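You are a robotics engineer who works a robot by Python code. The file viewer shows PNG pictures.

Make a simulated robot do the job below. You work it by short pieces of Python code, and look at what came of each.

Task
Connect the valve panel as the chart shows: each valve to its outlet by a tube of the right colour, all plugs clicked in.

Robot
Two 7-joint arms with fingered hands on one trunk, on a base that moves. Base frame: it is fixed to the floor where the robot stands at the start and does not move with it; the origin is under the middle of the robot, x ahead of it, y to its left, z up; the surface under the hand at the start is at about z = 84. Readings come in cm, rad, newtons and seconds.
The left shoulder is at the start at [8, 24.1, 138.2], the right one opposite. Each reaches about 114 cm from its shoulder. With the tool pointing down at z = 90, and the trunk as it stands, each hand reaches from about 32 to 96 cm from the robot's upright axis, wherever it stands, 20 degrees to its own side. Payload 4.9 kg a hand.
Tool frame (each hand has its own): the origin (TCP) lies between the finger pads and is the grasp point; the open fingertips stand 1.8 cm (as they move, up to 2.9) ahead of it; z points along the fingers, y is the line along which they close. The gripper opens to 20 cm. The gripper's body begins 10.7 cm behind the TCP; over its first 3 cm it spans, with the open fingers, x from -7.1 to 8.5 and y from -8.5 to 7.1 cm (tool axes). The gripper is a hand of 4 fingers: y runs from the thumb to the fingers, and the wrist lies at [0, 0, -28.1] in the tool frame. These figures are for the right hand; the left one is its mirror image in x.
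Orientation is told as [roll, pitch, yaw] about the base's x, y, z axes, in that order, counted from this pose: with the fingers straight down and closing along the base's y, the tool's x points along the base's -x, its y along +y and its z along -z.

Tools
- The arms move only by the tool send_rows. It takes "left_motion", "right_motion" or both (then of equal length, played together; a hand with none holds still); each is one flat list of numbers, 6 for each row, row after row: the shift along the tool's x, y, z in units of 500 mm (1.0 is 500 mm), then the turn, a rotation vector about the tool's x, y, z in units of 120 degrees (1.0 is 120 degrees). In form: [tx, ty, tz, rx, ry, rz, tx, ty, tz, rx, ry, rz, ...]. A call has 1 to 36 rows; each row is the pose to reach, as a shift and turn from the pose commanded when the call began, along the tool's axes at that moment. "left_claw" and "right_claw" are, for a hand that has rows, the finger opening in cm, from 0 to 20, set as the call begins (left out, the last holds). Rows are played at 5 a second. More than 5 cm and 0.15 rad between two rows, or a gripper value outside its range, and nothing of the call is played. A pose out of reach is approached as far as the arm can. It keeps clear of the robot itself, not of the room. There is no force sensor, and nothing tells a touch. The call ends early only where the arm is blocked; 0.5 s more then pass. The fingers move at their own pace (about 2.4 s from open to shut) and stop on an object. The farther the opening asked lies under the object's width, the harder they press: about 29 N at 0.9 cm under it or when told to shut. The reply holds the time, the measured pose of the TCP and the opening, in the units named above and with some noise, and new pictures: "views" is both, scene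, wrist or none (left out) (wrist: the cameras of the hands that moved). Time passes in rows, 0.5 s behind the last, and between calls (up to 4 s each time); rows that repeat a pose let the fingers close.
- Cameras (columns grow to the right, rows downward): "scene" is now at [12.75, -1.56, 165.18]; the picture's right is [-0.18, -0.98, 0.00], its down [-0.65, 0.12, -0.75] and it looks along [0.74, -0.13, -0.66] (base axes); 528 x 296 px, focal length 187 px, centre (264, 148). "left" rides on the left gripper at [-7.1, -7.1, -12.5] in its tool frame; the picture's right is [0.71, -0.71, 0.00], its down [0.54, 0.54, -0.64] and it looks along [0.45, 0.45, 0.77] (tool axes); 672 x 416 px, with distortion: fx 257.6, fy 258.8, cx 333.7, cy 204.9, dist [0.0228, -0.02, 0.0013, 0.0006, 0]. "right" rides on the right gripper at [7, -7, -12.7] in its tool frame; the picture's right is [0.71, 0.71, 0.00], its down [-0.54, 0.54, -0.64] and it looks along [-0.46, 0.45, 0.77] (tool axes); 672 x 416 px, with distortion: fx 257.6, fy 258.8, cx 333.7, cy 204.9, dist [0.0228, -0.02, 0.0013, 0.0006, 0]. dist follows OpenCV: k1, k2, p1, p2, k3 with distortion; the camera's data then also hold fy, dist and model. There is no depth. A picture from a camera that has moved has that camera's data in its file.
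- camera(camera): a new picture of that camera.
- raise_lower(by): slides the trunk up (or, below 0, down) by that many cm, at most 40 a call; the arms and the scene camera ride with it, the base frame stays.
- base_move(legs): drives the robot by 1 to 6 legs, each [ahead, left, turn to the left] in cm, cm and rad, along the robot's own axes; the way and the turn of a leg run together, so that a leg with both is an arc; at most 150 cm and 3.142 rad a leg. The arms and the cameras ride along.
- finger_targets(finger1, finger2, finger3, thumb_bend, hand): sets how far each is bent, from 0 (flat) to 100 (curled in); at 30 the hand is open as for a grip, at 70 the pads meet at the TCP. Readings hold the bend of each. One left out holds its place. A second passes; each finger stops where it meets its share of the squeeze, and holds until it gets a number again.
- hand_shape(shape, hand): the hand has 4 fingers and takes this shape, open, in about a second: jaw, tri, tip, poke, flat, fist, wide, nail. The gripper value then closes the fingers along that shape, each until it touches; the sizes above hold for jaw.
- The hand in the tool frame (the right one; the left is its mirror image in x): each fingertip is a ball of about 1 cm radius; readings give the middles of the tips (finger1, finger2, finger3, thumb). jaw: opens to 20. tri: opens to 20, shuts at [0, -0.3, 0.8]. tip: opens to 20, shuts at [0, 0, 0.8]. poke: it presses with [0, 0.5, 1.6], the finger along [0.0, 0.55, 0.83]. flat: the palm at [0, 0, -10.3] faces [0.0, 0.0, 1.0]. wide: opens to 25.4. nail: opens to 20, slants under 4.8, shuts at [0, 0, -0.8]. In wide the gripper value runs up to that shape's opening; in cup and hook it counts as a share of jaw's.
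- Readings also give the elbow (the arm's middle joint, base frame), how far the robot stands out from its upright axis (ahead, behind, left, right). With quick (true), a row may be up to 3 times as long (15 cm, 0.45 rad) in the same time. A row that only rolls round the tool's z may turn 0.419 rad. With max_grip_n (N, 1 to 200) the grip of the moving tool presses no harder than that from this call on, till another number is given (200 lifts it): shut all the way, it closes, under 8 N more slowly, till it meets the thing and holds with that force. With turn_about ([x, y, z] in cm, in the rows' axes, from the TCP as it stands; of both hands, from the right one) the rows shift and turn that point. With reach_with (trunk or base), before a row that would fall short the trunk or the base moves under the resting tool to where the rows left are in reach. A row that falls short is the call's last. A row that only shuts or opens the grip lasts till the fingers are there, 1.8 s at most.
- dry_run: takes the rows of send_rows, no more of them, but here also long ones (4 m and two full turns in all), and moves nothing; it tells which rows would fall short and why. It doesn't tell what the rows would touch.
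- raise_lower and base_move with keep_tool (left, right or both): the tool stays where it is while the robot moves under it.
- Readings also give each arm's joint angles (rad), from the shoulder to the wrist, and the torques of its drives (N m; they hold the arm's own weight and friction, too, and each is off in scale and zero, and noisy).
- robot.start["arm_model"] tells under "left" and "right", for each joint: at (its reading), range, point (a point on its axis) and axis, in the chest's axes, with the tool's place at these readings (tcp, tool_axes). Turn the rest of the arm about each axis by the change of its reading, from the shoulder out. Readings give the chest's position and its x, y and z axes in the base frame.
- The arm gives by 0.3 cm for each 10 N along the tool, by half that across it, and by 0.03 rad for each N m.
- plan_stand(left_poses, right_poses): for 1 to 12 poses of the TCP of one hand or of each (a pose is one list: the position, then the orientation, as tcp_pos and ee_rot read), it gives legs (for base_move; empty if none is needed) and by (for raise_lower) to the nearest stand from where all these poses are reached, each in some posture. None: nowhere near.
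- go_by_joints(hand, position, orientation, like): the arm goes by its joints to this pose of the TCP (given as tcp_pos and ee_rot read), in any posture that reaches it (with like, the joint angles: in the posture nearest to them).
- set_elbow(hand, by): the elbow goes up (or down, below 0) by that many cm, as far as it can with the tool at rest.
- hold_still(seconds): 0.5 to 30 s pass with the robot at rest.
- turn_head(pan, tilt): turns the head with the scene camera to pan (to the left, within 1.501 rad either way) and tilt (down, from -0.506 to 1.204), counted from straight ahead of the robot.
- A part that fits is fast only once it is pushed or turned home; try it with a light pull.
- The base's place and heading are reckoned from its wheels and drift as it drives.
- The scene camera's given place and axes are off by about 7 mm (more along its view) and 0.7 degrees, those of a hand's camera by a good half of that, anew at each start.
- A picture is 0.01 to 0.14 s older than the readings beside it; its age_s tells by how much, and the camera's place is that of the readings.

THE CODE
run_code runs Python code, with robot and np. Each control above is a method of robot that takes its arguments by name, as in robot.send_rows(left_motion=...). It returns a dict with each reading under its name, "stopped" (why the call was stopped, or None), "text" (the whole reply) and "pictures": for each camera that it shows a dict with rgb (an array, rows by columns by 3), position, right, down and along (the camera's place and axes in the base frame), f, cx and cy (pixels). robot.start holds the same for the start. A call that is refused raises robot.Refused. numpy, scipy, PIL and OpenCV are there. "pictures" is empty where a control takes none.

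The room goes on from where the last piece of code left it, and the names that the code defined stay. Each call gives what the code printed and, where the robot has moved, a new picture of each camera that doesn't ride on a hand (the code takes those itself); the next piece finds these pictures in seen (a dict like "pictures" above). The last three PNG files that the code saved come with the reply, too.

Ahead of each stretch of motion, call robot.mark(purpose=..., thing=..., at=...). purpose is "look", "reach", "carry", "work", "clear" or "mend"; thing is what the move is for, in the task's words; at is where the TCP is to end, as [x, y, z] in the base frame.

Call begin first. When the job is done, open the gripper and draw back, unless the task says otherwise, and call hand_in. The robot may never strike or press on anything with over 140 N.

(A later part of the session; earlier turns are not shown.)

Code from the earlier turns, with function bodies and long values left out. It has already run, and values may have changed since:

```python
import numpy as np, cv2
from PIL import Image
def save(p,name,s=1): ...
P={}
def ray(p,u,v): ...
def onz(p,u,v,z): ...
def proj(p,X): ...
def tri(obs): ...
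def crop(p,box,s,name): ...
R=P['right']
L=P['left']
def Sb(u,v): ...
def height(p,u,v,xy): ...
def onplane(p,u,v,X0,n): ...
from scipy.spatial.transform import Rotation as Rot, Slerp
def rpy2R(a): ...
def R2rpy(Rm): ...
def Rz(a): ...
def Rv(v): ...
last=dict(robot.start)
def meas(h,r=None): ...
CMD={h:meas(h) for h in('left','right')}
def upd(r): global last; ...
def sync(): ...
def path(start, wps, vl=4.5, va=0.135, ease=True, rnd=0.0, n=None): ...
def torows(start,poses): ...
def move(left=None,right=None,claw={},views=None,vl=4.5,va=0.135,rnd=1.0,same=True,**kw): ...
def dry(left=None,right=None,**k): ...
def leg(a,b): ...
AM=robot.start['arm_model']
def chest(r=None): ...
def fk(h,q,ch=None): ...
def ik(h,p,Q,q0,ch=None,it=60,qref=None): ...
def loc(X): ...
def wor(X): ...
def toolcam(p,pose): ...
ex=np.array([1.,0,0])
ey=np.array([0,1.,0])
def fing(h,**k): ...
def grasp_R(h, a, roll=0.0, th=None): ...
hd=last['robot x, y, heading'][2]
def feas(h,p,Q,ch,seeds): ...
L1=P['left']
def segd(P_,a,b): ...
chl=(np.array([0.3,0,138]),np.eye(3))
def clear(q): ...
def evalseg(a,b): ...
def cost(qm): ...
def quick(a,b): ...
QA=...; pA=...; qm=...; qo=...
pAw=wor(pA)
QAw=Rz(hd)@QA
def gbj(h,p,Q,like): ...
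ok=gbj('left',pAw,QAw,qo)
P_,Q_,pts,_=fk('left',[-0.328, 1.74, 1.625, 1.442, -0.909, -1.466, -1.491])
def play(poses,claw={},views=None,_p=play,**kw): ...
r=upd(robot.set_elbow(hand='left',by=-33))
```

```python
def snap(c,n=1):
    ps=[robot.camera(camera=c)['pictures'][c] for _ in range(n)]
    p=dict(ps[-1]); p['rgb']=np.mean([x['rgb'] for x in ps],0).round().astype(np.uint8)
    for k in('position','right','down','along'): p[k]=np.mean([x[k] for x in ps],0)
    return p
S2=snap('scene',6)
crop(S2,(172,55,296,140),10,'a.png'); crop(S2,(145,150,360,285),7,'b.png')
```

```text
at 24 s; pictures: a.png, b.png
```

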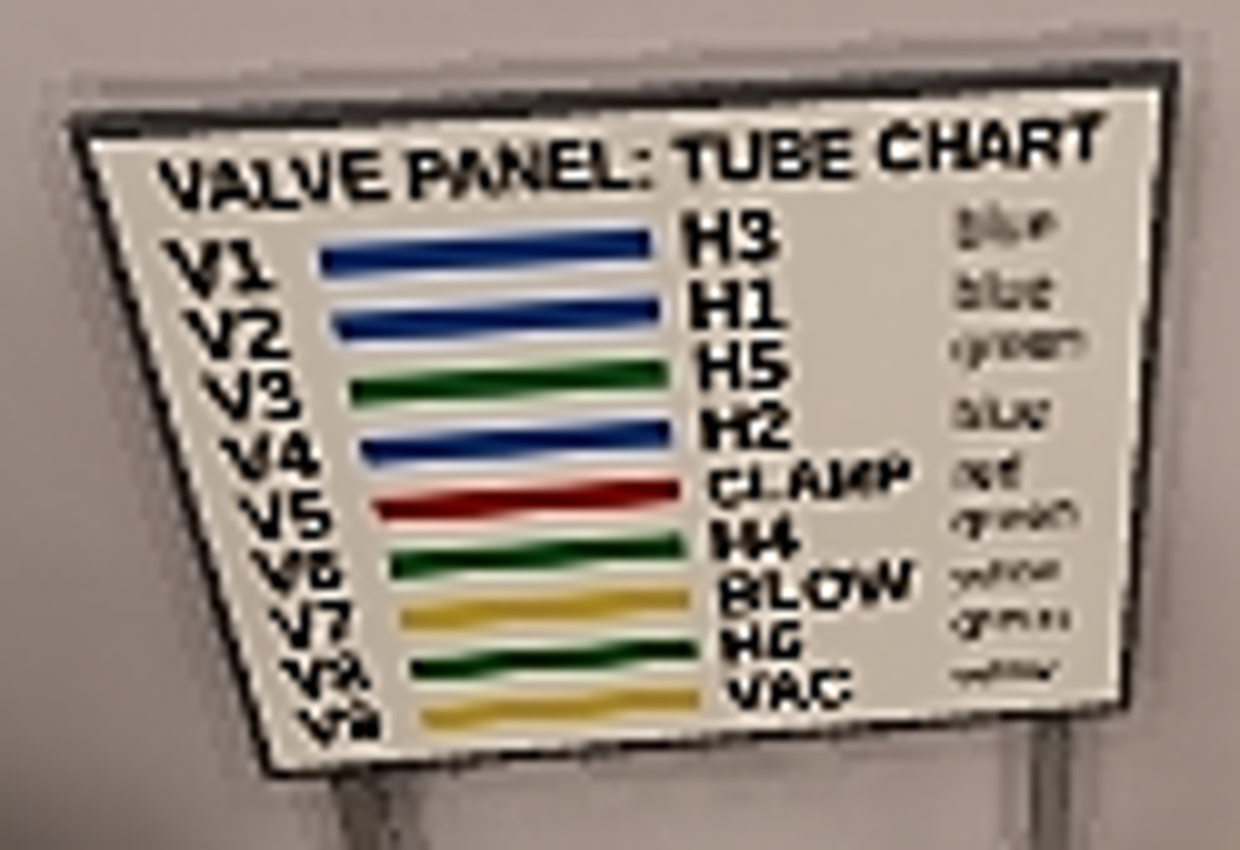

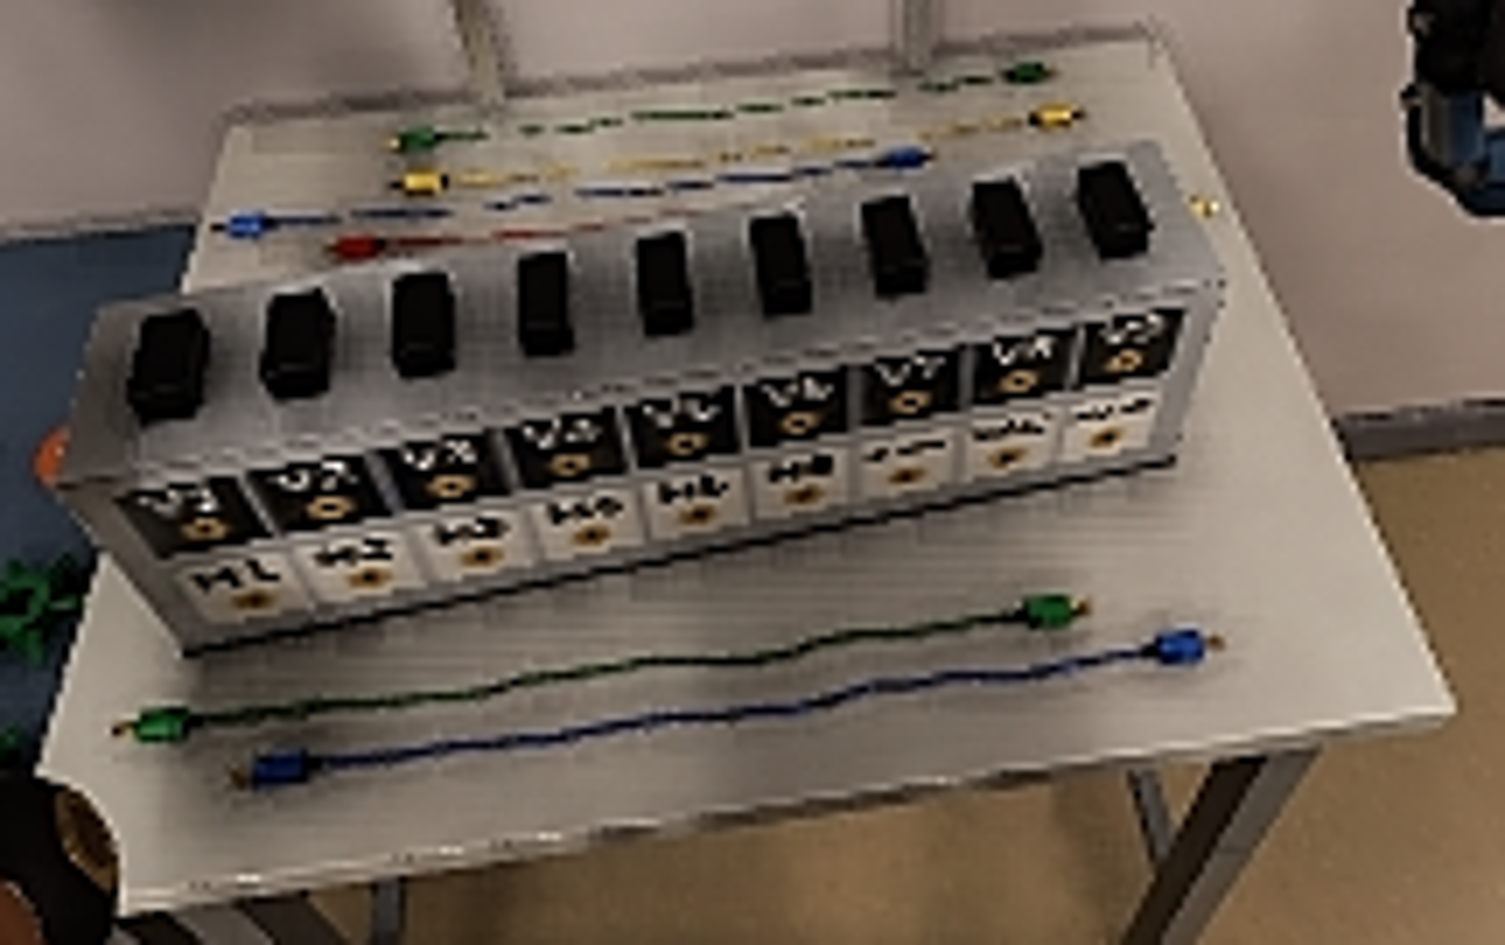

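```python
from scipy.optimize import least_squares
def S2b(u,v): return (145+u/7,150+v/7)
up=[(206,526),(329,506),(450,485),(570,463),(685,441),(799,421),(910,400),(1019,380),(1126,359)]
lo=[(253,599),(369,577),(481,556),(591,535),(699,514),(804,494),(906,475),(1007,456),(1105,437)]
R2=P['right2']
# pixel centres: coordinates read off an enlarged picture are edge-based
obs=[(S2,1,i,S2b(*uv)) for i,uv in enumerate(up)]+[(S2,0,i,S2b(*uv)) for i,uv in enumerate(lo)]
obs+=[(L1,1,0,(444/2,117/2)),(L1,1,1,(333/2,22/2)),(L1,0,0,(484/2,89/2)),(L1,0,1,(396/2,12/2))]
obs+=[(R2,1,8,(899/2,142/2)),(R2,1,7,(1003/2,50/2)),(R2,0,8,(858/2,113/2)),(R2,0,7,(938/2,36/2))]
def port(par,row,i):
    x,y,yaw,dx,zl,zu=par[:6]; return np.array([x,y,zu if row else zl])+Rz(yaw)@ey*(4-i)*dx
def adj(p,d):
    q=dict(p); A=np.stack([p['right'],p['down'],p['along']],1); B=A@Rv(d[3:6])
    q['position']=p['position']+A@d[:3]; q['right'],q['down'],q['along']=B.T; return q
def f(x):
    cams={id(S2):adj(S2,x[6:12]),id(L1):adj(L1,x[12:18]),id(R2):adj(R2,x[18:24])}
    r=[(proj(cams[id(p)],port(x,row,i))[0]-uv)/0.4 for p,row,i,uv in obs]
    pr=np.r_[x[6:9]/0.5,x[9:12]/0.008,x[12:15]/0.3,x[15:18]/0.005,x[18:21]/0.3,x[21:24]/0.005]
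    return np.r_[np.concatenate(r),pr]
s=least_squares(f,np.r_[79,19,-0.83,6.2,90,98,np.zeros(18)]); PAR=s.x[:6]
print(s.x.round(3),np.abs(s.fun).max()); print(np.sqrt(np.diag(np.linalg.inv(s.jac.T@s.jac)))[:6])
S2c=adj(S2,s.x[6:12]);L1c=adj(L1,s.x[12:18]);R2c=adj(R2,s.x[18:24])
def PF(X): return (np.array(X)-[PAR[0],PAR[1],0])@Rz(PAR[2])   # world -> panel frame (x into panel, y left)
def FP(X): return Rz(PAR[2])@np.array(X,float)+[PAR[0],PAR[1],0]
print('robot',PF(wor([0,0,0])))
print('panel foot R',[PF(X) for X in [tri([(S2c,*S2b(1175,466)),(R2c,788/2,154/2)])[0]]],'L',PF(tri([(S2c,*S2b(185,657)),(L1c,558/2,130/2)])[0]))
print('table corner',PF(tri([(S2c,*S2b(1453,708)),(R2c,554/2,91/2)])[0]))
print('green L plug',PF(tri([(S2c,*S2b(161,724)),(L1c,590/2,94/2)])[0]))
print('top FR',PF(tri([(S2c,*S2b(1222,278)),(R2c,857/2,248/2)])[0]),'top BR',PF(tri([(S2c,*S2b(1160,142)),(R2c,945/2,356/2)])[0]))
print('yellow far R',PF(tri([(S2c,*S2b(1052,116)),(R2c,945/2,372/2)])[0]),'green far R',PF(tri([(S2c,*S2b(1026,73)),(R2c,975/2,393/2)])[0]))
```

```text
[78.42 21.   -0.82  6.34 89.46 97.98 -0.05  0.38  0.05 -0.01 -0.01  0.   -0.18  0.05  0.25 -0.    0.    0.   -0.17  0.1  -0.28  0.    0.    0.  ] 1.4712008572250568
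[0.24 0.25 0.   0.04 0.45 0.37]
robot [-50.42   0.55   0.  ]
panel foot R [array([ -0.09, -30.71,  84.44])] L [-0.02 30.7  84.19]
table corner [-17.03 -40.65  84.14]
green L plug [-4.04 31.01 85.23]
top FR [  0.57 -30.48 103.75] top BR [ 10.38 -30.62 104.31]
yellow far R [ 30.45 -32.5   84.9 ] green far R [ 34.77 -31.54  85.8 ]
at 24 s; pictures: none, as the robot has not moved
```

```python
ZP=85.1
for nme,uv in dict(blueF_L=(280,769),blueF_Ltip=(232,776),blueF_R=(1179,646),blueF_Rtip=(1222,641),greenF_L=(161,724),greenF_R=(1049,611),greenF_Rtip=(1089,606),
   redL=(357,246),blue2L=(247,224),blue2R=(906,158),yel2L=(424,181),yel2R=(1052,116),green3L=(417,140),green3R=(1026,73),bl=(228,125),br=(1150,40),fl=(10,920),left_edge=(45,770)).items():
    print(nme,PF(onz(S2c,*S2b(*uv),ZP)))
for nme,uv in dict(g1R=(883,261),b1R=(817,287),y1R=(836,179),redR=(730,328),b2R=(680,413),y2R=(659,273),g3R=(587,278),g1L=(750,621),b1L=(712,629),y1L=(696,600),redL=(669,642),b2L=(643,668),y2L=(630,626),g3L=(595,628),pan=(916,293),br=(527,57)).items():
    print('R',nme,PF(onz(R,uv[0]/2,uv[1]/2,ZP if nme not in('pan','br') else 84.2)))
for nme,uv in dict(g1R=(856,290),b1R=(886,307),y1R=(838,348),y2R=(945,372),g3R=(975,393)).items(): print('R2',nme,PF(onz(R2c,uv[0]/2,uv[1]/2,ZP)))
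for nme,uv in dict(tl=(70,120),tr=(1178,62),br=(1130,712),bl=(268,778)).items():
    print('chart',PF(onplane(S2c,172+uv[0]/10,55+uv[1]/10,FP([39,0,0]),Rz(PAR[2]-0.04)@ex)))
print('wall touch',PF(fk('left',[-0.328, 1.74, 1.625, 1.442, -0.909, -1.466, -1.491])[0]))
```

```text
blueF_L [-7.67 24.24 85.1 ]
blueF_Ltip [-7.51 26.78 85.1 ]
blueF_R [-11.18 -26.47  85.1 ]
blueF_Rtip [-11.41 -29.04  85.1 ]
greenF_L [-3.99 31.07 85.1 ]
greenF_R [ -7.79 -19.68  85.1 ]
greenF_Rtip [ -7.98 -22.11  85.1 ]
redL [27.91 22.67 85.1 ]
blue2L [31.7  31.05 85.1 ]
blue2R [ 28.16 -19.59  85.1 ]
yel2L [33.35 17.97 85.1 ]
yel2R [ 30.17 -32.37  85.1 ]
green3L [37.84 18.68 85.1 ]
green3R [ 35.32 -31.76  85.1 ]
bl [42.6  33.94 85.1 ]
br [ 37.02 -43.53  85.1 ]
fl [-12.19  36.95  85.1 ]
left_edge [-5.2 36.9 85.1]
R g1R [ 14.88 -33.87  85.1 ]
R b1R [ 19.04 -31.78  85.1 ]
R y1R [ 19.47 -39.14  85.1 ]
R redR [ 24.94 -28.2   85.1 ]
R b2R [ 28.36 -19.58  85.1 ]
R y2R [ 30.48 -32.5   85.1 ]
R g3R [ 35.62 -31.95  85.1 ]
R g1L [17.51 15.56 85.1 ]
R b1L [22.29 17.82 85.1 ]
R y1L [24.91 10.71 85.1 ]
R redL [27.9  21.58 85.1 ]
R b2L [31.47 29.57 85.1 ]
R y2L [33.22 17.39 85.1 ]
R g3L [37.88 18.05 85.1 ]
R pan [ 11.27 -31.08  84.2 ]
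R br [ 38.24 -44.81  84.2 ]
R2 g1R [ 14.67 -33.67  85.1 ]
R2 b1R [ 18.48 -32.65  85.1 ]
R2 y1R [ 19.09 -38.82  85.1 ]
R2 y2R [ 30.37 -32.51  85.1 ]
R2 g3R [ 35.63 -31.6   85.1 ]
chart [ 39.65  16.34 140.7 ]
chart [ 37.94 -26.54 140.5 ]
chart [ 37.93 -26.8  108.68]
chart [ 39.65  16.27 109.7 ]
wall touch [ 43.41  40.2  126.26]
at 24 s; pictures: none, as the robot has not moved
```

```python
def rod(a,t):
    K=np.array([[0,-a[2],a[1]],[a[2],0,-a[0]],[-a[1],a[0],0]]); return np.eye(3)+np.sin(t)*K+(1-np.cos(t))*K@K
AMn={h:dict(p=np.array(m['point']),a=np.array(m['axis'])/np.linalg.norm(m['axis'],axis=1)[:,None],at=np.array(m['at']),t=np.array(m['tcp']),Q=Rot.from_matrix(np.array(m['tool_axes']).T).as_matrix(),lo=np.array(m['range'])[:,0],hi=np.array(m['range'])[:,1]) for h,m in AM.items()}
def fk(h,q,ch=None):
    m=AMn[h]; c,C=ch or chest(); Rm=C; t=c; pts=np.zeros((7,3));axs=np.zeros((7,3))
    for i in range(7):
        p=m['p'][i]; pts[i]=Rm@p+t; axs[i]=Rm@m['a'][i]
        Rm=Rm@rod(m['a'][i],q[i]-m['at'][i]); t=pts[i]-Rm@p
    return Rm@m['t']+t,Rm@m['Q'],pts,axs
def ik6(h,p,Q,q0,ch):
    q=np.array(q0,float); idx=[0,1,3,4,5,6]
    for _ in range(25):
        P_,Qq,pts,ax=fk(h,q,ch); e=np.r_[(p-P_)/30,cv2.Rodrigues(Q@Qq.T)[0][:,0]]
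        if np.linalg.norm(e)<1e-3: return q,pts
        J=np.vstack([np.cross(ax,P_-pts).T/30,ax.T])[:,idx]
        dq=np.linalg.solve(J.T@J+1e-4*np.eye(6),J.T@e); q[idx]+=dq*min(1,0.5/np.abs(dq).max())
    return None,None
def scan(h,p,Q,ch,j3s=np.arange(-0.4,-2.56,-0.3),marg=0.04):
    out=[];m=AMn[h]; q=np.array([0.9,0.7,-0.6,2.0,0.4,-1.2,0.3])
    for j3 in j3s:
        q0=q.copy();q0[2]=j3; s,pts=ik6(h,np.array(p,float),Q,q0,ch)
        if s is None: continue
        q=s.copy()
        if s[5]>0: s[5]=-s[5]; s[4]+=np.pi; s[6]+=np.pi
        s[[4,6]]=(s[[4,6]]+np.pi)%(2*np.pi)-np.pi
        if (s>m['lo']+marg).all() and (s<m['hi']-marg).all(): out.append((s,pts))
    return out
def rngs(o): return '[%4.1f %4.1f]'%(o[0][0][2],o[-1][0][2]) if o else '[   none  ]'
for D in (46,50.4,56):
  for zc in (138,146,152,160):
    ch=(np.array([0.3,0,zc]),np.eye(3))
    tests=[((D-1,25,89),ex),((D-1,25,97.5),ex),((D-8,25,89),ex),((D-8,25,97.5),ex),((D-8,6,97.5),ex),((D-1,-19,89),ex),((D-12,42,100),ex),((D-8,24,85),ey),((D+33,18,85),ey),((D+38,18,85),ey)]
    print(D,zc,' '.join(rngs(scan('left',p,grasp_R('left',a),ch)) for p,a in tests))
```

```text
46 138 [   none  ] [   none  ] [   none  ] [   none  ] [   none  ] [-0.4 -2.5] [   none  ] [-1.0 -1.0] [-0.4 -2.5] [   none  ]
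46 146 [-0.4 -0.4] [   none  ] [   none  ] [   none  ] [-0.4 -2.5] [-0.4 -2.5] [   none  ] [-0.7 -0.7] [-0.4 -2.5] [   none  ]
46 152 [-0.4 -0.4] [-0.4 -0.4] [   none  ] [   none  ] [-0.4 -0.4] [-0.4 -2.5] [   none  ] [-0.4 -0.7] [   none  ] [   none  ]
46 160 [-0.4 -0.4] [-0.4 -0.4] [   none  ] [   none  ] [   none  ] [-0.4 -2.5] [   none  ] [-0.4 -2.5] [   none  ] [   none  ]
50.4 138 [-0.4 -2.5] [   none  ] [   none  ] [   none  ] [   none  ] [-0.4 -2.5] [   none  ] [   none  ] [-0.4 -2.5] [   none  ]
50.4 146 [-0.4 -0.4] [-0.4 -2.5] [-0.4 -0.4] [   none  ] [-0.4 -2.5] [-0.4 -2.5] [   none  ] [-0.7 -1.0] [   none  ] [   none  ]
50.4 152 [-0.4 -0.4] [-0.4 -0.4] [   none  ] [-0.4 -0.4] [-0.4 -2.5] [-0.4 -2.5] [-0.4 -0.4] [-0.4 -1.0] [   none  ] [   none  ]
50.4 160 [-0.4 -0.4] [-0.4 -0.4] [   none  ] [-0.4 -0.4] [-0.4 -0.4] [-0.4 -2.5] [   none  ] [-0.4 -2.5] [   none  ] [   none  ]
56 138 [-0.4 -0.7] [-0.4 -1.0] [-0.4 -2.5] [   none  ] [-0.4 -2.5] [-0.4 -2.5] [   none  ] [   none  ] [   none  ] [   none  ]
56 146 [-0.4 -2.5] [-0.4 -0.7] [-0.4 -0.4] [-0.4 -2.5] [-0.4 -2.5] [-0.4 -2.5] [-0.4 -2.5] [-1.3 -1.3] [   none  ] [   none  ]
56 152 [-0.4 -2.5] [-0.4 -0.7] [-0.4 -0.4] [-0.4 -0.4] [-0.4 -2.5] [-0.4 -2.5] [-0.4 -0.4] [-0.4 -2.2] [   none  ] [   none  ]
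56 160 [-0.4 -0.4] [-0.4 -0.7] [-0.4 -0.4] [-0.4 -0.4] [-0.4 -2.5] [-0.4 -2.5] [-0.4 -0.4] [-0.4 -2.2] [   none  ] [   none  ]
at 24 s; pictures: none, as the robot has not moved
```

```python
def ang(a,u,v):
    u=u-a*(u@a);v=v-a*(v@a); return np.arctan2(a@np.cross(u,v),u@v)
def dec3(Rm,a1,a2,a3):
    k=a1@Rm@a3; c0=(a1@a2)*(a2@a3); A=a1@a3-c0; B=a1@np.cross(a2,a3); rr=np.hypot(A,B); x=(k-c0)/rr
    if abs(x)>1: return []
    o=[]
    for sg in(1,-1):
        d2=np.arctan2(B,A)+sg*np.arccos(x); R2_=rod(a2,d2); d1=ang(a1,R2_@a3,Rm@a3); R3=(rod(a1,d1)@R2_).T@Rm; o.append((d1,d2,ang(a3,a2,R3@a2)))
    return o
for h,m in AMn.items():
    m['S']=m['p'][1]; m['W']=m['p'][5]; m['wt']=m['Q'].T@(m['W']-m['t'])
    m['g']=np.linspace(0.25,2.7,80); m['d']=np.array([np.linalg.norm(m['p'][3]+rod(m['a'][3],g-m['at'][3])@(m['W']-m['p'][3])-m['S']) for g in m['g']])
def scan(h,p,Q,ch,marg=0.04,phis=np.radians(np.arange(0,181,10))):
    # swivel: 0 = elbow down, 90 = outboard, 180 = up
    m=AMn[h];c,C=ch; Ql=C.T@Q; w=C.T@(np.array(p,float)-c)+Ql@m['wt']-m['S']; d=np.linalg.norm(w)
    if d>m['d'][0] or d<m['d'][-1]: return []
    j4=np.interp(-d,-m['d'],m['g']); R4=rod(m['a'][3],j4-m['at'][3]); w0=m['p'][3]+R4@(m['W']-m['p'][3])-m['S']; e0=m['p'][3]-m['S']
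    def fr(a,b):
        a=a/np.linalg.norm(a);b=b-a*(a@b);b/=np.linalg.norm(b);return np.stack([a,b,np.cross(a,b)],1)
    F0=fr(w0,e0);F1=fr(w,np.array([0,0,-1.])); out=[]
    for ph in phis:
        Rs=rod(w/d,ph*(1 if h=='left' else -1))@F1@F0.T
        for s in dec3(Rs,*m['a'][:3]):
            for t in dec3((Rs@R4).T@Ql@m['Q'].T,*m['a'][4:]):
                q=m['at']+np.r_[s,j4-m['at'][3],t]; q=(q+np.pi)%(2*np.pi)-np.pi
                if q[5]<0 and q[1]>-0.9 and abs(q[0])<1.87 and (q>m['lo']+marg).all() and (q<m['hi']-marg).all(): out.append((np.degrees(ph),q,c+C@(m['S']+Rs@e0)))
    return out
def rngs(o): return '[%3d %3d]'%(round(o[0][0]),round(o[-1][0])) if o else '[  none ]'
o=scan('left',np.array([49,25,89.]),grasp_R('left',ex),chl); print([ (round(x[0]),) for x in o]); print(fk('left',o[0][1],chl)[0] if o else '')
for D in (46,50.4,56):
  for zc in (138,146,152,160):
    ch=(np.array([0.3,0,zc]),np.eye(3))
    tests=[((D-1,25,89),ex),((D-1,25,97.5),ex),((D-8,25,89),ex),((D-8,25,97.5),ex),((D-8,6,97.5),ex),((D-1,-19,89),ex),((D-12,42,100),ex),((D-8,24,85),ey),((D+33,18,85),ey),((D+38,18,85),ey)]
    print(D,zc,' '.join(rngs(scan('left',p,grasp_R('left',a),ch)) for p,a in tests))
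```

```text
[(0,), (10,), (20,), (30,), (40,), (50,), (60,), (70,), (80,), (90,), (100,), (110,)]
[49.   25.01 89.  ]
46 138 [  none ] [  none ] [  none ] [  none ] [  none ] [  0 130] [  none ] [100 120] [  0 140] [  none ]
46 146 [  0  50] [  none ] [  0  30] [  none ] [  0 100] [  0 130] [  none ] [ 90 120] [  0 140] [  none ]
46 152 [  0  60] [  0  50] [  0  40] [  0  30] [  0  80] [  0 120] [  0  50] [ 80 110] [  none ] [  none ]
46 160 [  0  70] [  0  60] [  0  60] [  0  40] [  0  30] [  0 120] [  0  60] [  0 110] [  none ] [  none ]
50.4 138 [  0 110] [  none ] [  none ] [  none ] [  none ] [  0 130] [  none ] [100 130] [  0 140] [  none ]
50.4 146 [  0  80] [  0 110] [  0  50] [  none ] [  0 110] [  0 130] [  none ] [ 90 120] [  none ] [  none ]
50.4 152 [  0  60] [  0  90] [  0  50] [  0  50] [  0 100] [  0 130] [  0  50] [  0 120] [  none ] [  none ]
50.4 160 [  0  70] [  0  60] [  0  70] [  0  50] [  0  70] [  0 120] [  0  60] [  0 110] [  none ] [  none ]
56 138 [  0 120] [  0 130] [  0 100] [  none ] [  0 130] [  0 130] [  none ] [100 130] [  none ] [  none ]
56 146 [  0 110] [  0 120] [  0  60] [  0 100] [  0 120] [  0 130] [  0 120] [ 90 120] [  none ] [  none ]
56 152 [  0 100] [  0 110] [  0  60] [  0  80] [  0 110] [  0 130] [  0 110] [  0 120] [  none ] [  none ]
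56 160 [  0  90] [  0 100] [  0  70] [  0  60] [  0 100] [  0 120] [  0  60] [  0 120] [  none ] [  none ]
at 24 s; pictures: none, as the robot has not moved
```

```python
robot.mark(purpose="reach",thing="blue tube (take the working stand)",at=[float(x) for x in meas('left')[0]])
p,Q=meas('left'); o=scan('left',p,Q,chest()); q=[x for x in o if abs(x[0]-50)<1][0][1]; print(q)
ok=gbj('left',p,Q,q)
fing('left',finger1=100,finger3=62,finger2=62,thumb_bend=62)
fing('left',finger3=84)
fing('right',finger3=84,finger2=62,thumb_bend=62)
def goto(D,y=0.,dyaw=0.):
    t=FP([-D,y,0]); a=last['robot x, y, heading']
    r=upd(robot.base_move(legs=[leg(a,[t[0],t[1],PAR[2]+dyaw])])); sync(); print('base',PF(wor([0,0,0])),last['robot x, y, heading']); return r
def trunk(z):
    r=upd(robot.raise_lower(by=float(z-last['chest position'][2]))); sync(); print('chest',last['chest position']); return r
if ok and last['left_joint angles'][2]<0:
    trunk(150); goto(57)
print(last['text'])
```

```text
[ 1.46  0.98 -1.18  2.41  0.35 -1.5   0.79]
[1.56, 1.246, -1.34, 2.424, 0.419, -1.393, 1.066] [ 12.67  67.06 124.81] [ 66.59  52.1  130.41] 29.6
left [76.0, 62.0, 62.0, 62.0] [[-0.48, 0.0, -0.89], [-0.06, 2.95, 0.74], [2.97, 0.02, 0.74], [-0.02, -2.97, 0.8]] 2.0
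left [99.0, 62.0, 82.0, 62.0] [[2.65, 0.02, -5.55], [-0.06, 2.95, 0.74], [-1.21, -0.02, -1.49], [-0.02, -2.97, 0.8]] 5.97
right [100.0, 62.0, 83.0, 62.0] [[-2.55, 0.05, -5.78], [0.07, 3.0, 0.8], [1.38, 0.0, -1.63], [-0.06, -2.62, 0.46]] 5.76
chest [44.88, 57.86, 149.66]
base [-57.12   0.04   0.  ] [39.39, 62.7, -0.819]
time_s: 37.0
left_tcp_pos: [122.6, 50.02, 142.43]
left_ee_rot: [1.222, 0.004, -1.998]
left_opening: 5.63
left_shape: fingers
left_bend: [100.0, 62.0, 83.0, 63.0]
left_fingertips: [[2.47, 0.05, -5.71], [-0.06, 2.95, 0.74], [-1.38, 0.05, -1.8], [-0.02, -2.58, 0.42]]
left_joint angles: [1.56, 1.248, -1.339, 2.423, 0.421, -1.393, 1.066]
left_joint torques: [-1.2, 25.24, 6.63, 1.59, -1.05, 1.02, -0.19]
left_elbow: [97.11, 99.21, 136.59]
right_tcp_pos: [42.39, 7.08, 130.9]
right_ee_rot: [0.005, -0.002, -2.39]
right_opening: 5.79
right_shape: fingers
right_bend: [100.0, 62.0, 83.0, 62.0]
right_fingertips: [[-2.55, 0.05, -5.78], [0.07, 3.0, 0.8], [1.41, 0.0, -1.83], [-0.06, -2.62, 0.46]]
right_joint angles: [1.468, 1.634, -1.325, 2.44, 1.796, -1.677, 0.995]
right_joint torques: [-0.66, 20.2, 12.76, -2.01, 0.15, 0.68, 0.04]
right_elbow: [1.42, 4.33, 153.73]
trunk travel left (down, up): [-51.5, 32.5]
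robot x, y, heading: [39.39, 62.7, -0.819]
stands out: [69.2, 30.0, 75.8, 75.8]
chest position: [39.65, 62.61, 149.84]
chest axes: [[0.6839, -0.7296, 0.0005], [0.7296, 0.6839, 0.0], [-0.0003, 0.0004, 1.0]]
head pan, tilt: [-0.178, 0.717]
at 37 s; pictures: scene
```

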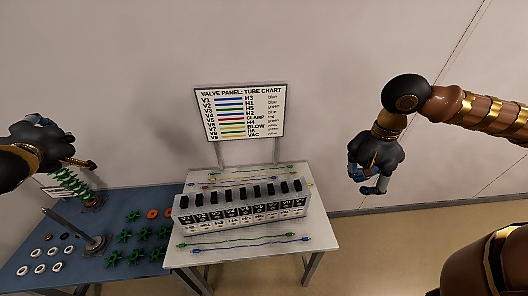

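```python
GO={'left':np.array([0,0.,0.63]),'right':np.array([0,0.,0.63])}     # pinch point in the tool frame
GR=rod(ex,np.radians(5.0))                                          # pinch axes in the tool frame
def dirv(deg,pitch=0): return np.array([np.cos(np.radians(deg))*np.cos(np.radians(pitch)),np.sin(np.radians(deg))*np.cos(np.radians(pitch)),np.sin(np.radians(pitch))])
def pose(h,gp,deg,roll=0,th=43):
    Q=Rz(PAR[2])@grasp_R(h,dirv(deg),np.radians(roll),np.radians(th))@GR.T
    return FP(gp)-Q@GO[h],Q
def gpt(h,pq=None):
    p,Q=pq or meas(h); return PF(p+Q@GO[h])
def show(h):
    p,Q=meas(h); print(h,'grip',gpt(h),'q',np.array(last[h+'_joint angles']),'elbow',PF(last[h+'_elbow']),'tips',np.array(last[h+'_fingertips'])[[1,3]].tolist())
wr=[pose('right',(-11.2,-26.5,96),-94)]
wl=[pose('left',(-8,44,122),35),pose('left',(-13,38,101),40)]
dry(left=wl,right=wr)
for h,w in(('left',wl),('right',wr)):
    print(h,[rngs(scan(h,*x,chest())) for x in path(CMD[h],w,rnd=1)[::2]])
```

```text
left hand would fall short: row 6, 7, 8, 9, 10, 11, 12, 13, 14, 15, 16, 17 (row 6: joint 4 at its end (1 is at the shoulder); short by 1.5 cm and 0.07 rad; another posture of the arm reaches the last pose; with reach_with the robot looks for a place from which the rows are in reach)
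left fingertips at the last pose, as now bent (base frame): [[95.1, 57.0, 107.2], [97.0, 53.2, 101.0], [94.8, 56.7, 101.7], [97.8, 58.6, 100.8]]
right fingertips at the last pose, as now bent (base frame): [[53.3, 12.9, 102.3], [53.6, 8.5, 95.9], [53.6, 12.7, 96.7], [50.0, 12.8, 95.8]]
left ['[  0 120]', '[  0 120]', '[  none ]', '[  none ]', '[  none ]', '[  none ]', '[  none ]', '[  none ]', '[  0 100]']
right ['[ 80 120]', '[ 80 120]', '[ 90 140]', '[100 130]', '[100 130]']
at 37 s; pictures: scene
```

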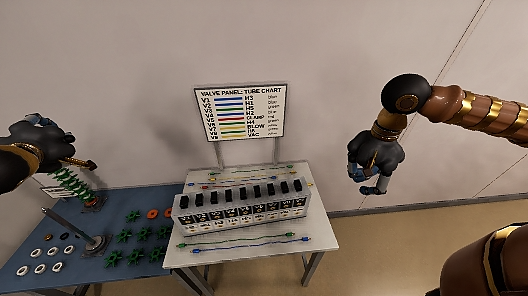

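```python
ZT=84.2
def handsph(h):
    sx=1 if h=='right' else -1; S_=[]
    def cap(a,b,r,n=4):
        for t in np.linspace(0,1,n): S_.append(np.r_[np.array(a)*(1-t)+np.array(b)*t,r])
    for sg in(1,-1):
        cap((0,5.8*sg,-11.5),(0,6.6*sg,-4.6),1.2); cap((0,6.6*sg,-4.6),(0,4.1*sg,-1.3),1.05,3); cap((0,4.1*sg,-1.3),(0,2.6*sg,0.63),1.0,2)
    cap((5.8,0,-11.5),(3.6,0,-4.6),1.15); cap((-5.8,0,-11.5),(-5.0,0,-4.5),1.15); cap((-5,0,-4.5),(-1.5,0,-2),1.05,3)
    for a in np.arange(0,360,45): S_.append([4.6*np.cos(np.radians(a)),4.6*np.sin(np.radians(a)),-13.6,2.7])
    S_.append([7.6,-7.6,-13.6,1.7]); cap((0,0,-17),(0,0,-22),4.2,2); S_.append([0,0,-28.1,5.5])
    S_=np.array(S_,float); S_[:,0]*=sx; return S_
HS={h:handsph(h) for h in('left','right')}
BOX={'panel':((0,-30.7,84),(10.4,30.7,104.2)),'valves':((2.2,-27,100),(8,27,108.2))}
def clearance(h,p,Q,elbow=None):
    c=PF(p+HS[h][:,:3]@Q.T); r=HS[h][:,3]
    if elbow is not None:
        e=PF(elbow); c=np.vstack([c]+[c[-1]*(1-t)+e*t for t in np.linspace(0.15,1,7)]); r=np.r_[r,np.full(7,5.5)]
    o={}
    for k,(lo,hi) in BOX.items(): o[k]=(np.linalg.norm(np.maximum(0,np.maximum(np.array(lo)-c,c-np.array(hi))),axis=1)-r).min()
    o['table']=(c[:,2]-r-ZT).min(); back=40.4+0.066*c[:,1]
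    o['wall']=(back+1.0-c[:,0]-r).min()
    m=(c[:,1]>-27-r)&(c[:,1]<17+r)&(c[:,2]>108-r); o['chart']=(back-1.5-c[:,0]-r)[m].min() if m.any() else 99
    o['posts']=min((np.linalg.norm(c[:,:2]-[40.4+0.066*y-0.7,y],axis=1)-r-1.4).min() for y in(9.5,-20.5))
    o['pole']=(np.linalg.norm(np.c_[c[:,:2]-[3,70],np.maximum(0,c[:,2]-116)],axis=1)-r-2).min()
    return o
def check(left=None,right=None,rnd=1.0,**k):
    W={h:w for h,w in(('left',left),('right',right)) if w is not None}
    ps={h:path(CMD[h],w,rnd=rnd) for h,w in W.items()}; N=max(len(v) for v in ps.values())
    ps={h:(path(CMD[h],W[h],rnd=rnd,n=N) if h in W else [CMD[h]]*N) for h in CMD}; ok=True
    for h in W:
        cl=[clearance(h,*x) for x in ps[h]]; mn={k:round(float(min(c[k] for c in cl)),1) for k in cl[0]}
        sc=[scan(h,*x,chest(),marg=0.03,phis=np.radians([30,50,70,90,100,110,120])) for x in ps[h]]
        bad=[i for i,s in enumerate(sc) if not s]; ok&=not bad
        print(h,N,'rows',{k:v for k,v in mn.items() if v<6},'unreach',bad,'end',rngs(sc[-1]))
    dd=[]
    for a,b in zip(ps['left'],ps['right']):
        A=a[0]+HS['left'][:,:3]@a[1].T;B=b[0]+HS['right'][:,:3]@b[1].T
        dd.append((np.linalg.norm(A[:,None]-B[None],axis=2)-HS['left'][:,3][:,None]-HS['right'][:,3][None]).min())
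    print('hands gap',round(min(dd),1),'max grip dist',round(max(np.linalg.norm(a[0]-b[0]) for a,b in zip(ps['left'],ps['right'])),1))
    return ok and min(dd)>2
def mark(purpose,thing,w): robot.mark(purpose=purpose,thing=thing,at=[float(x) for x in w[-1][0]])
wl=[pose('left',(3,50,114),32,th=50),pose('left',(-9,40,100),40)]
if check(left=wl,right=wr):
    r=dry(left=wl,right=wr)
    if 'every row' in r['text']:
        mark('reach','blue tube, both plugs',wr); move(left=wl,right=wr); show('left');show('right')
        VL=snap('left',3);VR=snap('right',3); save(VL,'l.png',2); save(VR,'r.png',2)
```

```text
left 17 rows {} unreach [] end [ 30 110]
right 17 rows {'panel': 3.6, 'valves': 5.8} unreach [] end [100 120]
hands gap 27.8 max grip dist 91.2
every row is in reach
left fingertips at the last pose, as now bent (base frame): [[99.3, 55.5, 106.2], [101.2, 51.6, 100.0], [99.0, 55.1, 100.7], [102.0, 57.1, 99.8]]
right fingertips at the last pose, as now bent (base frame): [[53.3, 12.9, 102.3], [53.6, 8.5, 95.9], [53.6, 12.7, 96.7], [50.0, 12.8, 95.8]]
left off by [ 0.2  -0.31 -0.11] [0. 0. 0.]
right off by [ 0.29 -0.21 -0.06] [ 0.  0. -0.]
left grip [-8.64 39.93 99.89] q [ 1.46  1.26 -2.4   2.44 -0.01 -1.55  0.41] elbow [-41.52  65.44 133.56] tips [[-0.06, 2.95, 0.74], [-0.02, -2.58, 0.42]]
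right grip [-10.85 -26.44  95.94] q [ 0.5   1.38 -2.28  2.05  1.11 -1.82  1.78] elbow [ -9.38 -42.21 138.62] tips [[0.07, 3.0, 0.8], [-0.06, -2.62, 0.46]]
at 42 s; pictures: scene, l.png, r.png
```

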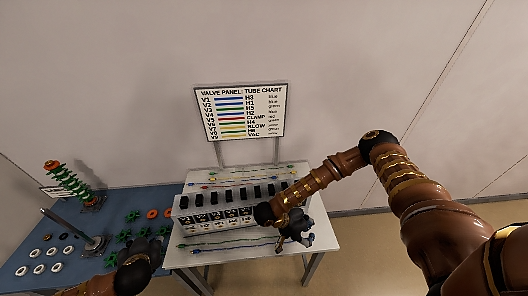

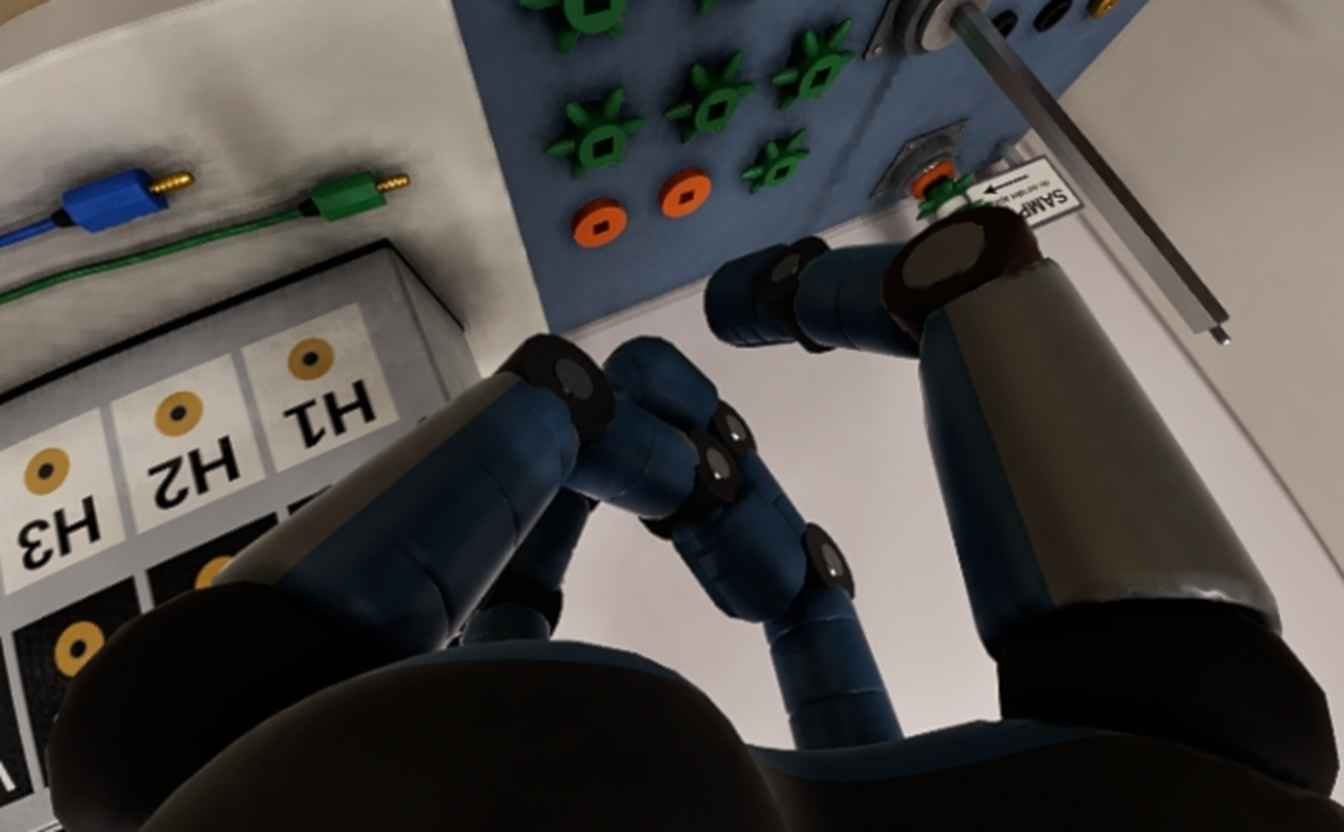

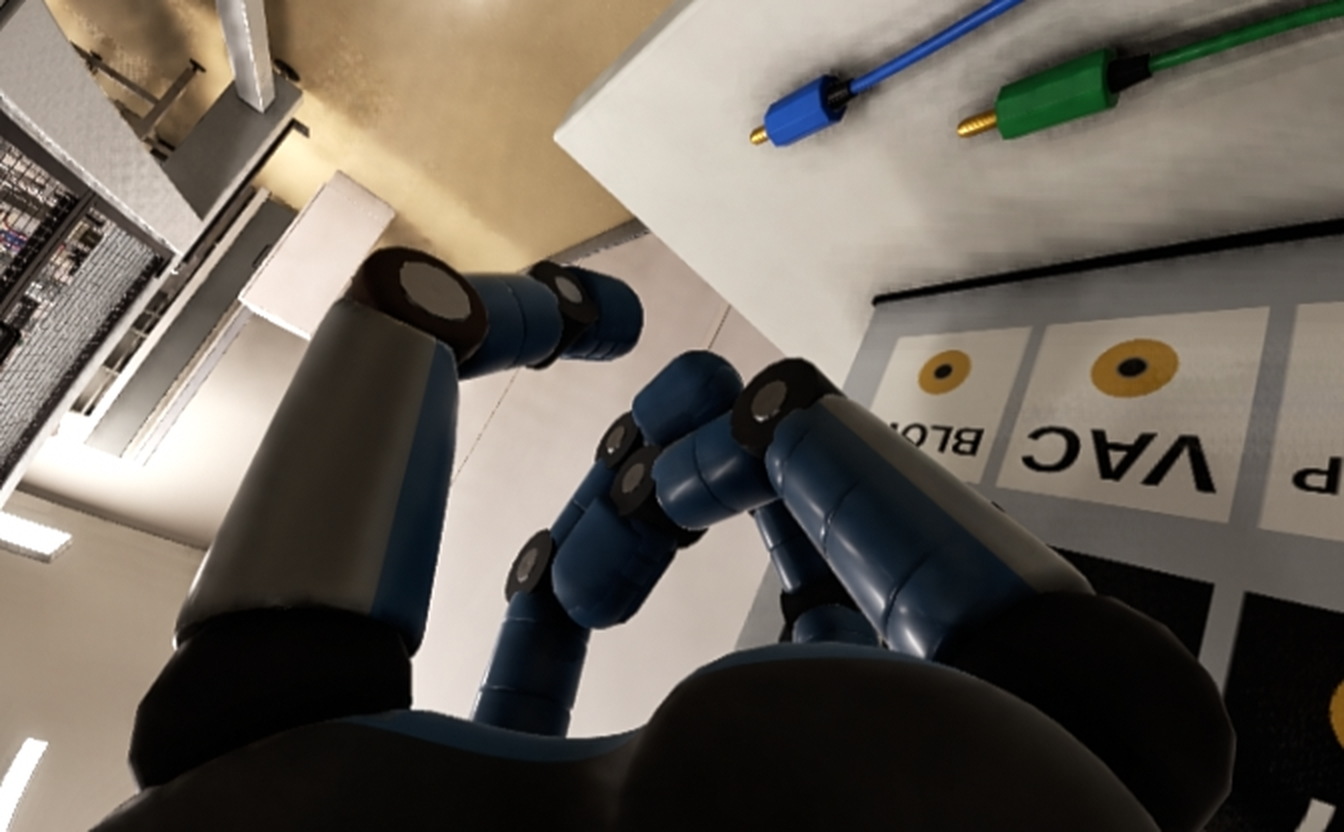

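```python
ps=[robot.camera(camera='right')['pictures']['right'] for _ in range(5)]
print(np.array([p['position'] for p in ps]).round(3).tolist()); print(np.array([p['along'] for p in ps]).round(4).tolist()); print(meas('right'))
St=robot.start
def camA(p):
    A=np.stack([p['right'],p['down'],p['along']],1); return Rot.from_matrix(A).as_matrix()
P0={'left':L,'right':R}
for h,pp in (('left',L),('right',R),('left',VL),('right',VR)):
    t,Q=meas(h,St if pp is L or pp is R else last); print(h,Q.T@(pp['position']-t),(Q.T@camA(pp)).round(3).tolist())
def portmap(p,X,yaw,half=1.8,res=0.04):
    g=np.arange(-half,half+1e-6,res); e=Rz(yaw)@ey
    G=X[None,None]-g[None,:,None]*e-g[:,None,None]*np.array([0,0,1.])
    c=(G.reshape(-1,3)-p['position'])@p['along']
    if c.min()<2: return None,None
    uv=proj(p,G.reshape(-1,3)).reshape(len(g),len(g),2).astype(np.float32)
    return cv2.remap(p['rgb'],uv[...,0]-0.5,uv[...,1]-0.5,cv2.INTER_CUBIC),uv
ims=[portmap(p,port(PAR,0,i),PAR[2],half=2.4)[0] for p,i in((VL,0),(VL,1),(VL,2),(VR,7),(VR,8))]
Image.fromarray(np.hstack(ims)).resize((121*10,242)).save('a.png')
crop(VR,(360,0,600,100),6,'b.png'); crop(VL,(0,60,220,140),6,'c.png')
```

```text
[[57.11, 25.82, 100.39], [57.11, 25.82, 100.39], [57.11, 25.82, 100.39], [57.11, 25.82, 100.39], [57.11, 25.82, 100.39]]
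[[-0.3135, -0.9237, -0.2198], [-0.3135, -0.9237, -0.2198], [-0.3135, -0.9237, -0.2198], [-0.3135, -0.9237, -0.2198], [-0.3135, -0.9237, -0.2198]]
(array([52.01, 11.15, 96.4 ]), array([[ 0.57,  0.67, -0.48],
       [ 0.46, -0.74, -0.49],
       [-0.68,  0.06, -0.73]]))
left [ -7.02  -7.13 -12.54] [[0.707, 0.543, 0.454], [-0.708, 0.541, 0.455], [0.001, -0.643, 0.766]]
right [  7.04  -6.83 -12.47] [[0.707, -0.541, -0.455], [0.707, 0.542, 0.454], [0.001, -0.643, 0.766]]
left [ -7.14  -7.08 -12.46] [[0.707, 0.543, 0.454], [-0.707, 0.542, 0.454], [0.0, -0.642, 0.767]]
right [  6.91  -7.15 -12.58] [[0.709, -0.541, -0.452], [0.705, 0.542, 0.457], [-0.002, -0.643, 0.766]]
at 42 s; pictures: a.png, b.png, c.png
```

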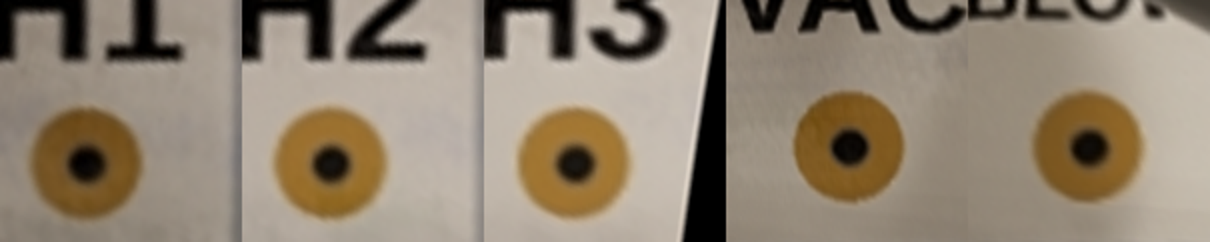

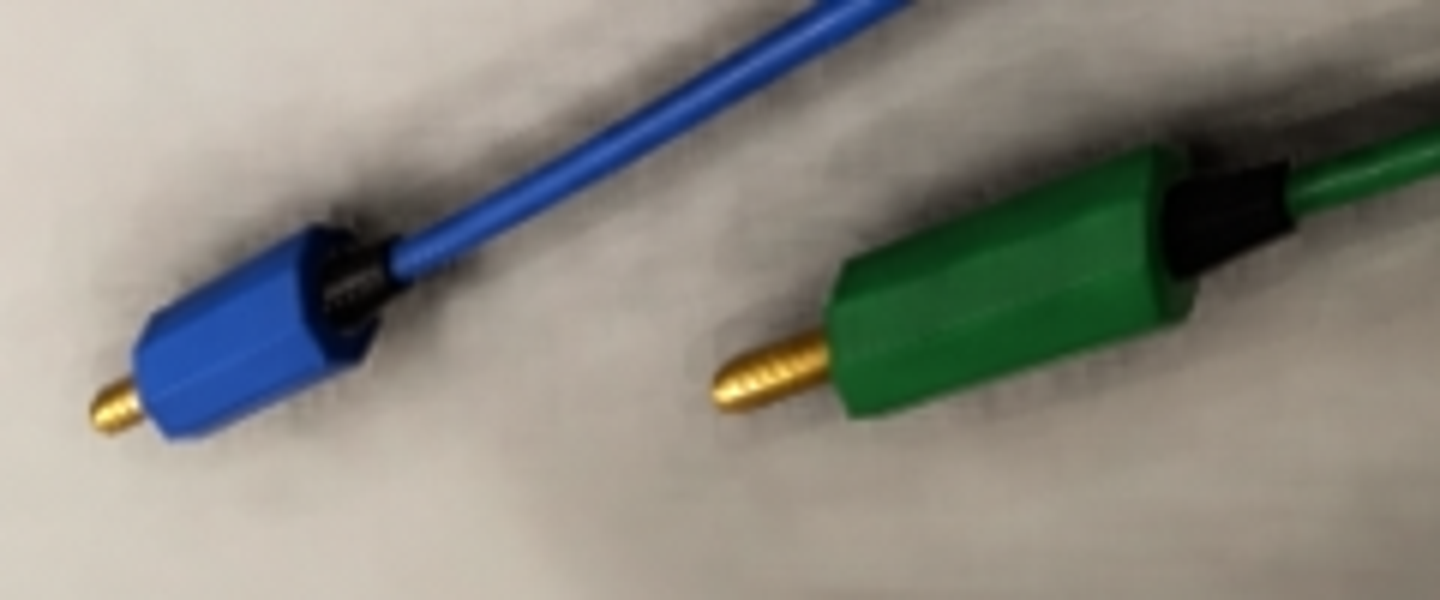

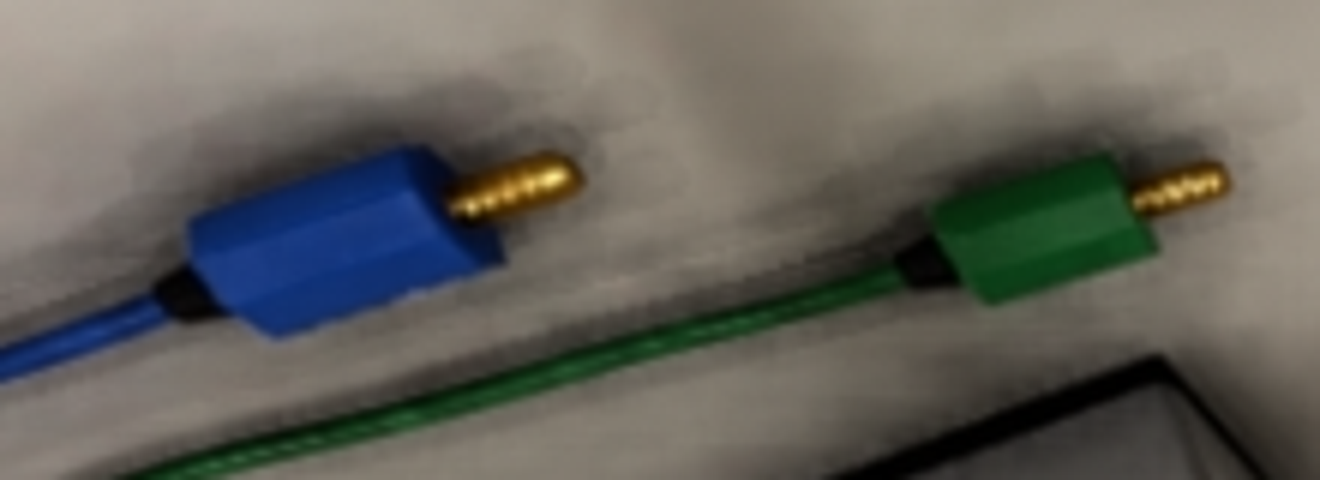

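```python
s2=np.sqrt(.5);c50=np.cos(np.radians(40));s50=np.sin(np.radians(40))
MA={'left':np.array([[s2,s2*c50,s2*s50],[-s2,s2*c50,s2*s50],[0,-s50,c50]]),'right':np.array([[s2,-s2*c50,-s2*s50],[s2,s2*c50,s2*s50],[0,-s50,c50]])}
MT={'left':np.array([-7.08,-7.08,-12.52]),'right':np.array([6.97,-7.02,-12.63])}
def toolof(h,p):
    Q=camA(p)@MA[h].T; return np.array(p['position'])-Q@MT[h],Q
CAL={'left':np.zeros(6),'right':np.zeros(6)}
MLOG={'left':[],'right':[]}
STAND=[0]; PARS={}
def look(h,n=2):
    p=snap(h,n); p['h']=h; p['tool']=toolof(h,p); p['stand']=STAND[0]; p['tips']=np.array(last[h+'_fingertips'])
    t,Q=meas(h); MLOG[h].append(p['tool'][1].T@(p['position']-t)); return p
def cc(p): return adj(p,CAL[p['h']])
def find_port(p,X,yaw,search=1.2):
    res=0.04; half=1.6+search
    im,uv=portmap(p,X,yaw,half,res)
    if im is None: return None
    H,W=p['rgb'].shape[:2]; m=len(im)//2
    if not(6<uv[m,m,0]<W-6 and 6<uv[m,m,1]<H-6): return None
    f=im.astype(np.float32); br=np.clip(((f[...,0]*0.6+f[...,1]*0.4-f[...,2])/(f.sum(2)/3+25)-0.35)/0.45,0,1)*(f[...,0]>f[...,1]*1.08)*(f[...,1]>f[...,0]*0.5)
    g=np.arange(-1.52,1.521,res); rr=np.hypot(*np.meshgrid(g,g)); T=(np.clip((1.1-rr)/0.1+.5,0,1)*np.clip((rr-0.42)/0.1+.5,0,1)).astype(np.float32)
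    sc=cv2.matchTemplate(br.astype(np.float32),T,cv2.TM_CCOEFF_NORMED); j,i=np.unravel_index(sc.argmax(),sc.shape)
    if not(0<i<sc.shape[1]-1 and 0<j<sc.shape[0]-1): return None
    di=(sc[j,i-1]-sc[j,i+1])/(2*(sc[j,i-1]-2*sc[j,i]+sc[j,i+1])); dj=(sc[j-1,i]-sc[j+1,i])/(2*(sc[j-1,i]-2*sc[j,i]+sc[j+1,i]))
    o=(len(g)-1)/2; Xh=X-((i+di+o)*res-half)*(Rz(yaw)@ey)-((j+dj+o)*res-half)*np.array([0,0,1.])
    return proj(p,Xh)[0],float(sc[j,i]),Xh-X
VIEWS=[]
def addview(p,thr=0.9,par=None,search=1.2,quiet=False):
    par=PAR if par is None else par; q=cc(p); o=[]
    for row in(0,1):
        for i in range(9):
            X=port(par,row,i); d=X-q['position']
            if d@(Rz(par[2])@ex)<0.2*np.linalg.norm(d) or np.linalg.norm(d)>50: continue
            r=find_port(q,X,par[2],search)
            if r and r[1]>thr: o.append((row,i,r[0],r[1],r[2]@Rz(par[2])))
    p['ports']=o
    if o: VIEWS.append(p)
    if not quiet: print(p['h'],'ports',[('LU'[a]+str(b+1),round(s,2),d[1:].round(2).tolist()) for a,b,uv,s,d in o])
PARS[0]=PAR[:3].copy(); PARS[1]=PAR[:3].copy()
for p,h,st in((L1,'left',0),(R2,'right',0),(VL,'left',1),(VR,'right',1)):
    p['h']=h;p['tool']=toolof(h,p);p['stand']=st; addview(p,thr=0.85)
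STAND[0]=1
def bundle(views=None,quiet=False):
    global PAR
    views=views or VIEWS; st=sorted({v['stand'] for v in views}); 
    x0=np.r_[PAR[3:6],CAL['left'],CAL['right'],np.concatenate([PARS[s] for s in st]),np.zeros(6*len(views))]; k0=15+3*len(st)
    Rr=[np.array([[a,b] for a,b,*_ in v['ports']]) for v in views]; U=[np.array([o[2] for o in v['ports']]) for v in views]
    def f(x):
        r=[x[3:6]/0.3,x[6:9]/0.005,x[9:12]/0.3,x[12:15]/0.005]
        for j,s in enumerate(st):
            r.append((x[15+3*j:18+3*j]-PARS[s])/[3,3,0.05])
        for k,v in enumerate(views):
            j=st.index(v['stand']); pp=x[15+3*j:18+3*j]; d=x[k0+6*k:k0+6*k+6]
            cam=adj(v,(x[3:9] if v['h']=='left' else x[9:15])+d)
            X=np.c_[np.outer((4-Rr[k][:,1])*x[0],[-np.sin(pp[2]),np.cos(pp[2])])+pp[:2],np.where(Rr[k][:,0]==1,x[2],x[1])]
            r+=[((proj(cam,X)-U[k])/0.25).ravel(),d[:3]/0.03,d[3:]/0.001]
        return np.concatenate(r)
    s=least_squares(f,x0,loss='soft_l1',f_scale=2,x_scale='jac'); x=s.x
    sd=np.sqrt(np.diag(np.linalg.pinv(s.jac.T@s.jac)))
    CAL['left']=x[3:9];CAL['right']=x[9:15]
    for j,k in enumerate(st): PARS[k]=x[15+3*j:18+3*j]
    PAR=np.r_[PARS[STAND[0]],x[:3]]
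    if not quiet:
        print('PAR',PAR.round(3).tolist(),'sd',sd[:3].round(2),sd[k0-3:k0].round(3).tolist(),'rms',round(float(np.sqrt(np.mean(s.fun**2))),2),'max',round(float(np.abs(s.fun).max()),1))
        for h,a in(('left',3),('right',9)): print(h,x[a:a+3].round(2),(x[a+3:a+6]*1000).round(1),'sd',sd[a:a+3].round(2),(sd[a+3:a+6]*1000).round(1))
bundle()
```

```text
left ports []
right ports []
left ports [('L1', 0.92, [0.7, -0.86]), ('L2', 0.92, [0.65, -0.85]), ('L3', 0.92, [0.62, -0.85]), ('U3', 0.89, [0.55, -1.0])]
right ports [('L8', 0.96, [-0.04, -0.52]), ('L9', 0.91, [0.02, -0.52])]
PAR [78.711, 20.869, -0.813, 6.455, 88.566, 97.027] sd [0.06 0.28 0.25] [0.242, 0.312, 0.006] rms 0.19 max 0.6
left [0.03 0.08 0.04] [ 2.6 -1.9 -2.8] sd [0.29 0.25 0.26] [3.9 3.9 3.4]
right [-0.01 -0.1  -0.01] [-0.9  0.  -1.2] sd [0.26 0.24 0.29] [4.2 4.9 4.6]
at 42 s; pictures: none, as the robot has not moved
```

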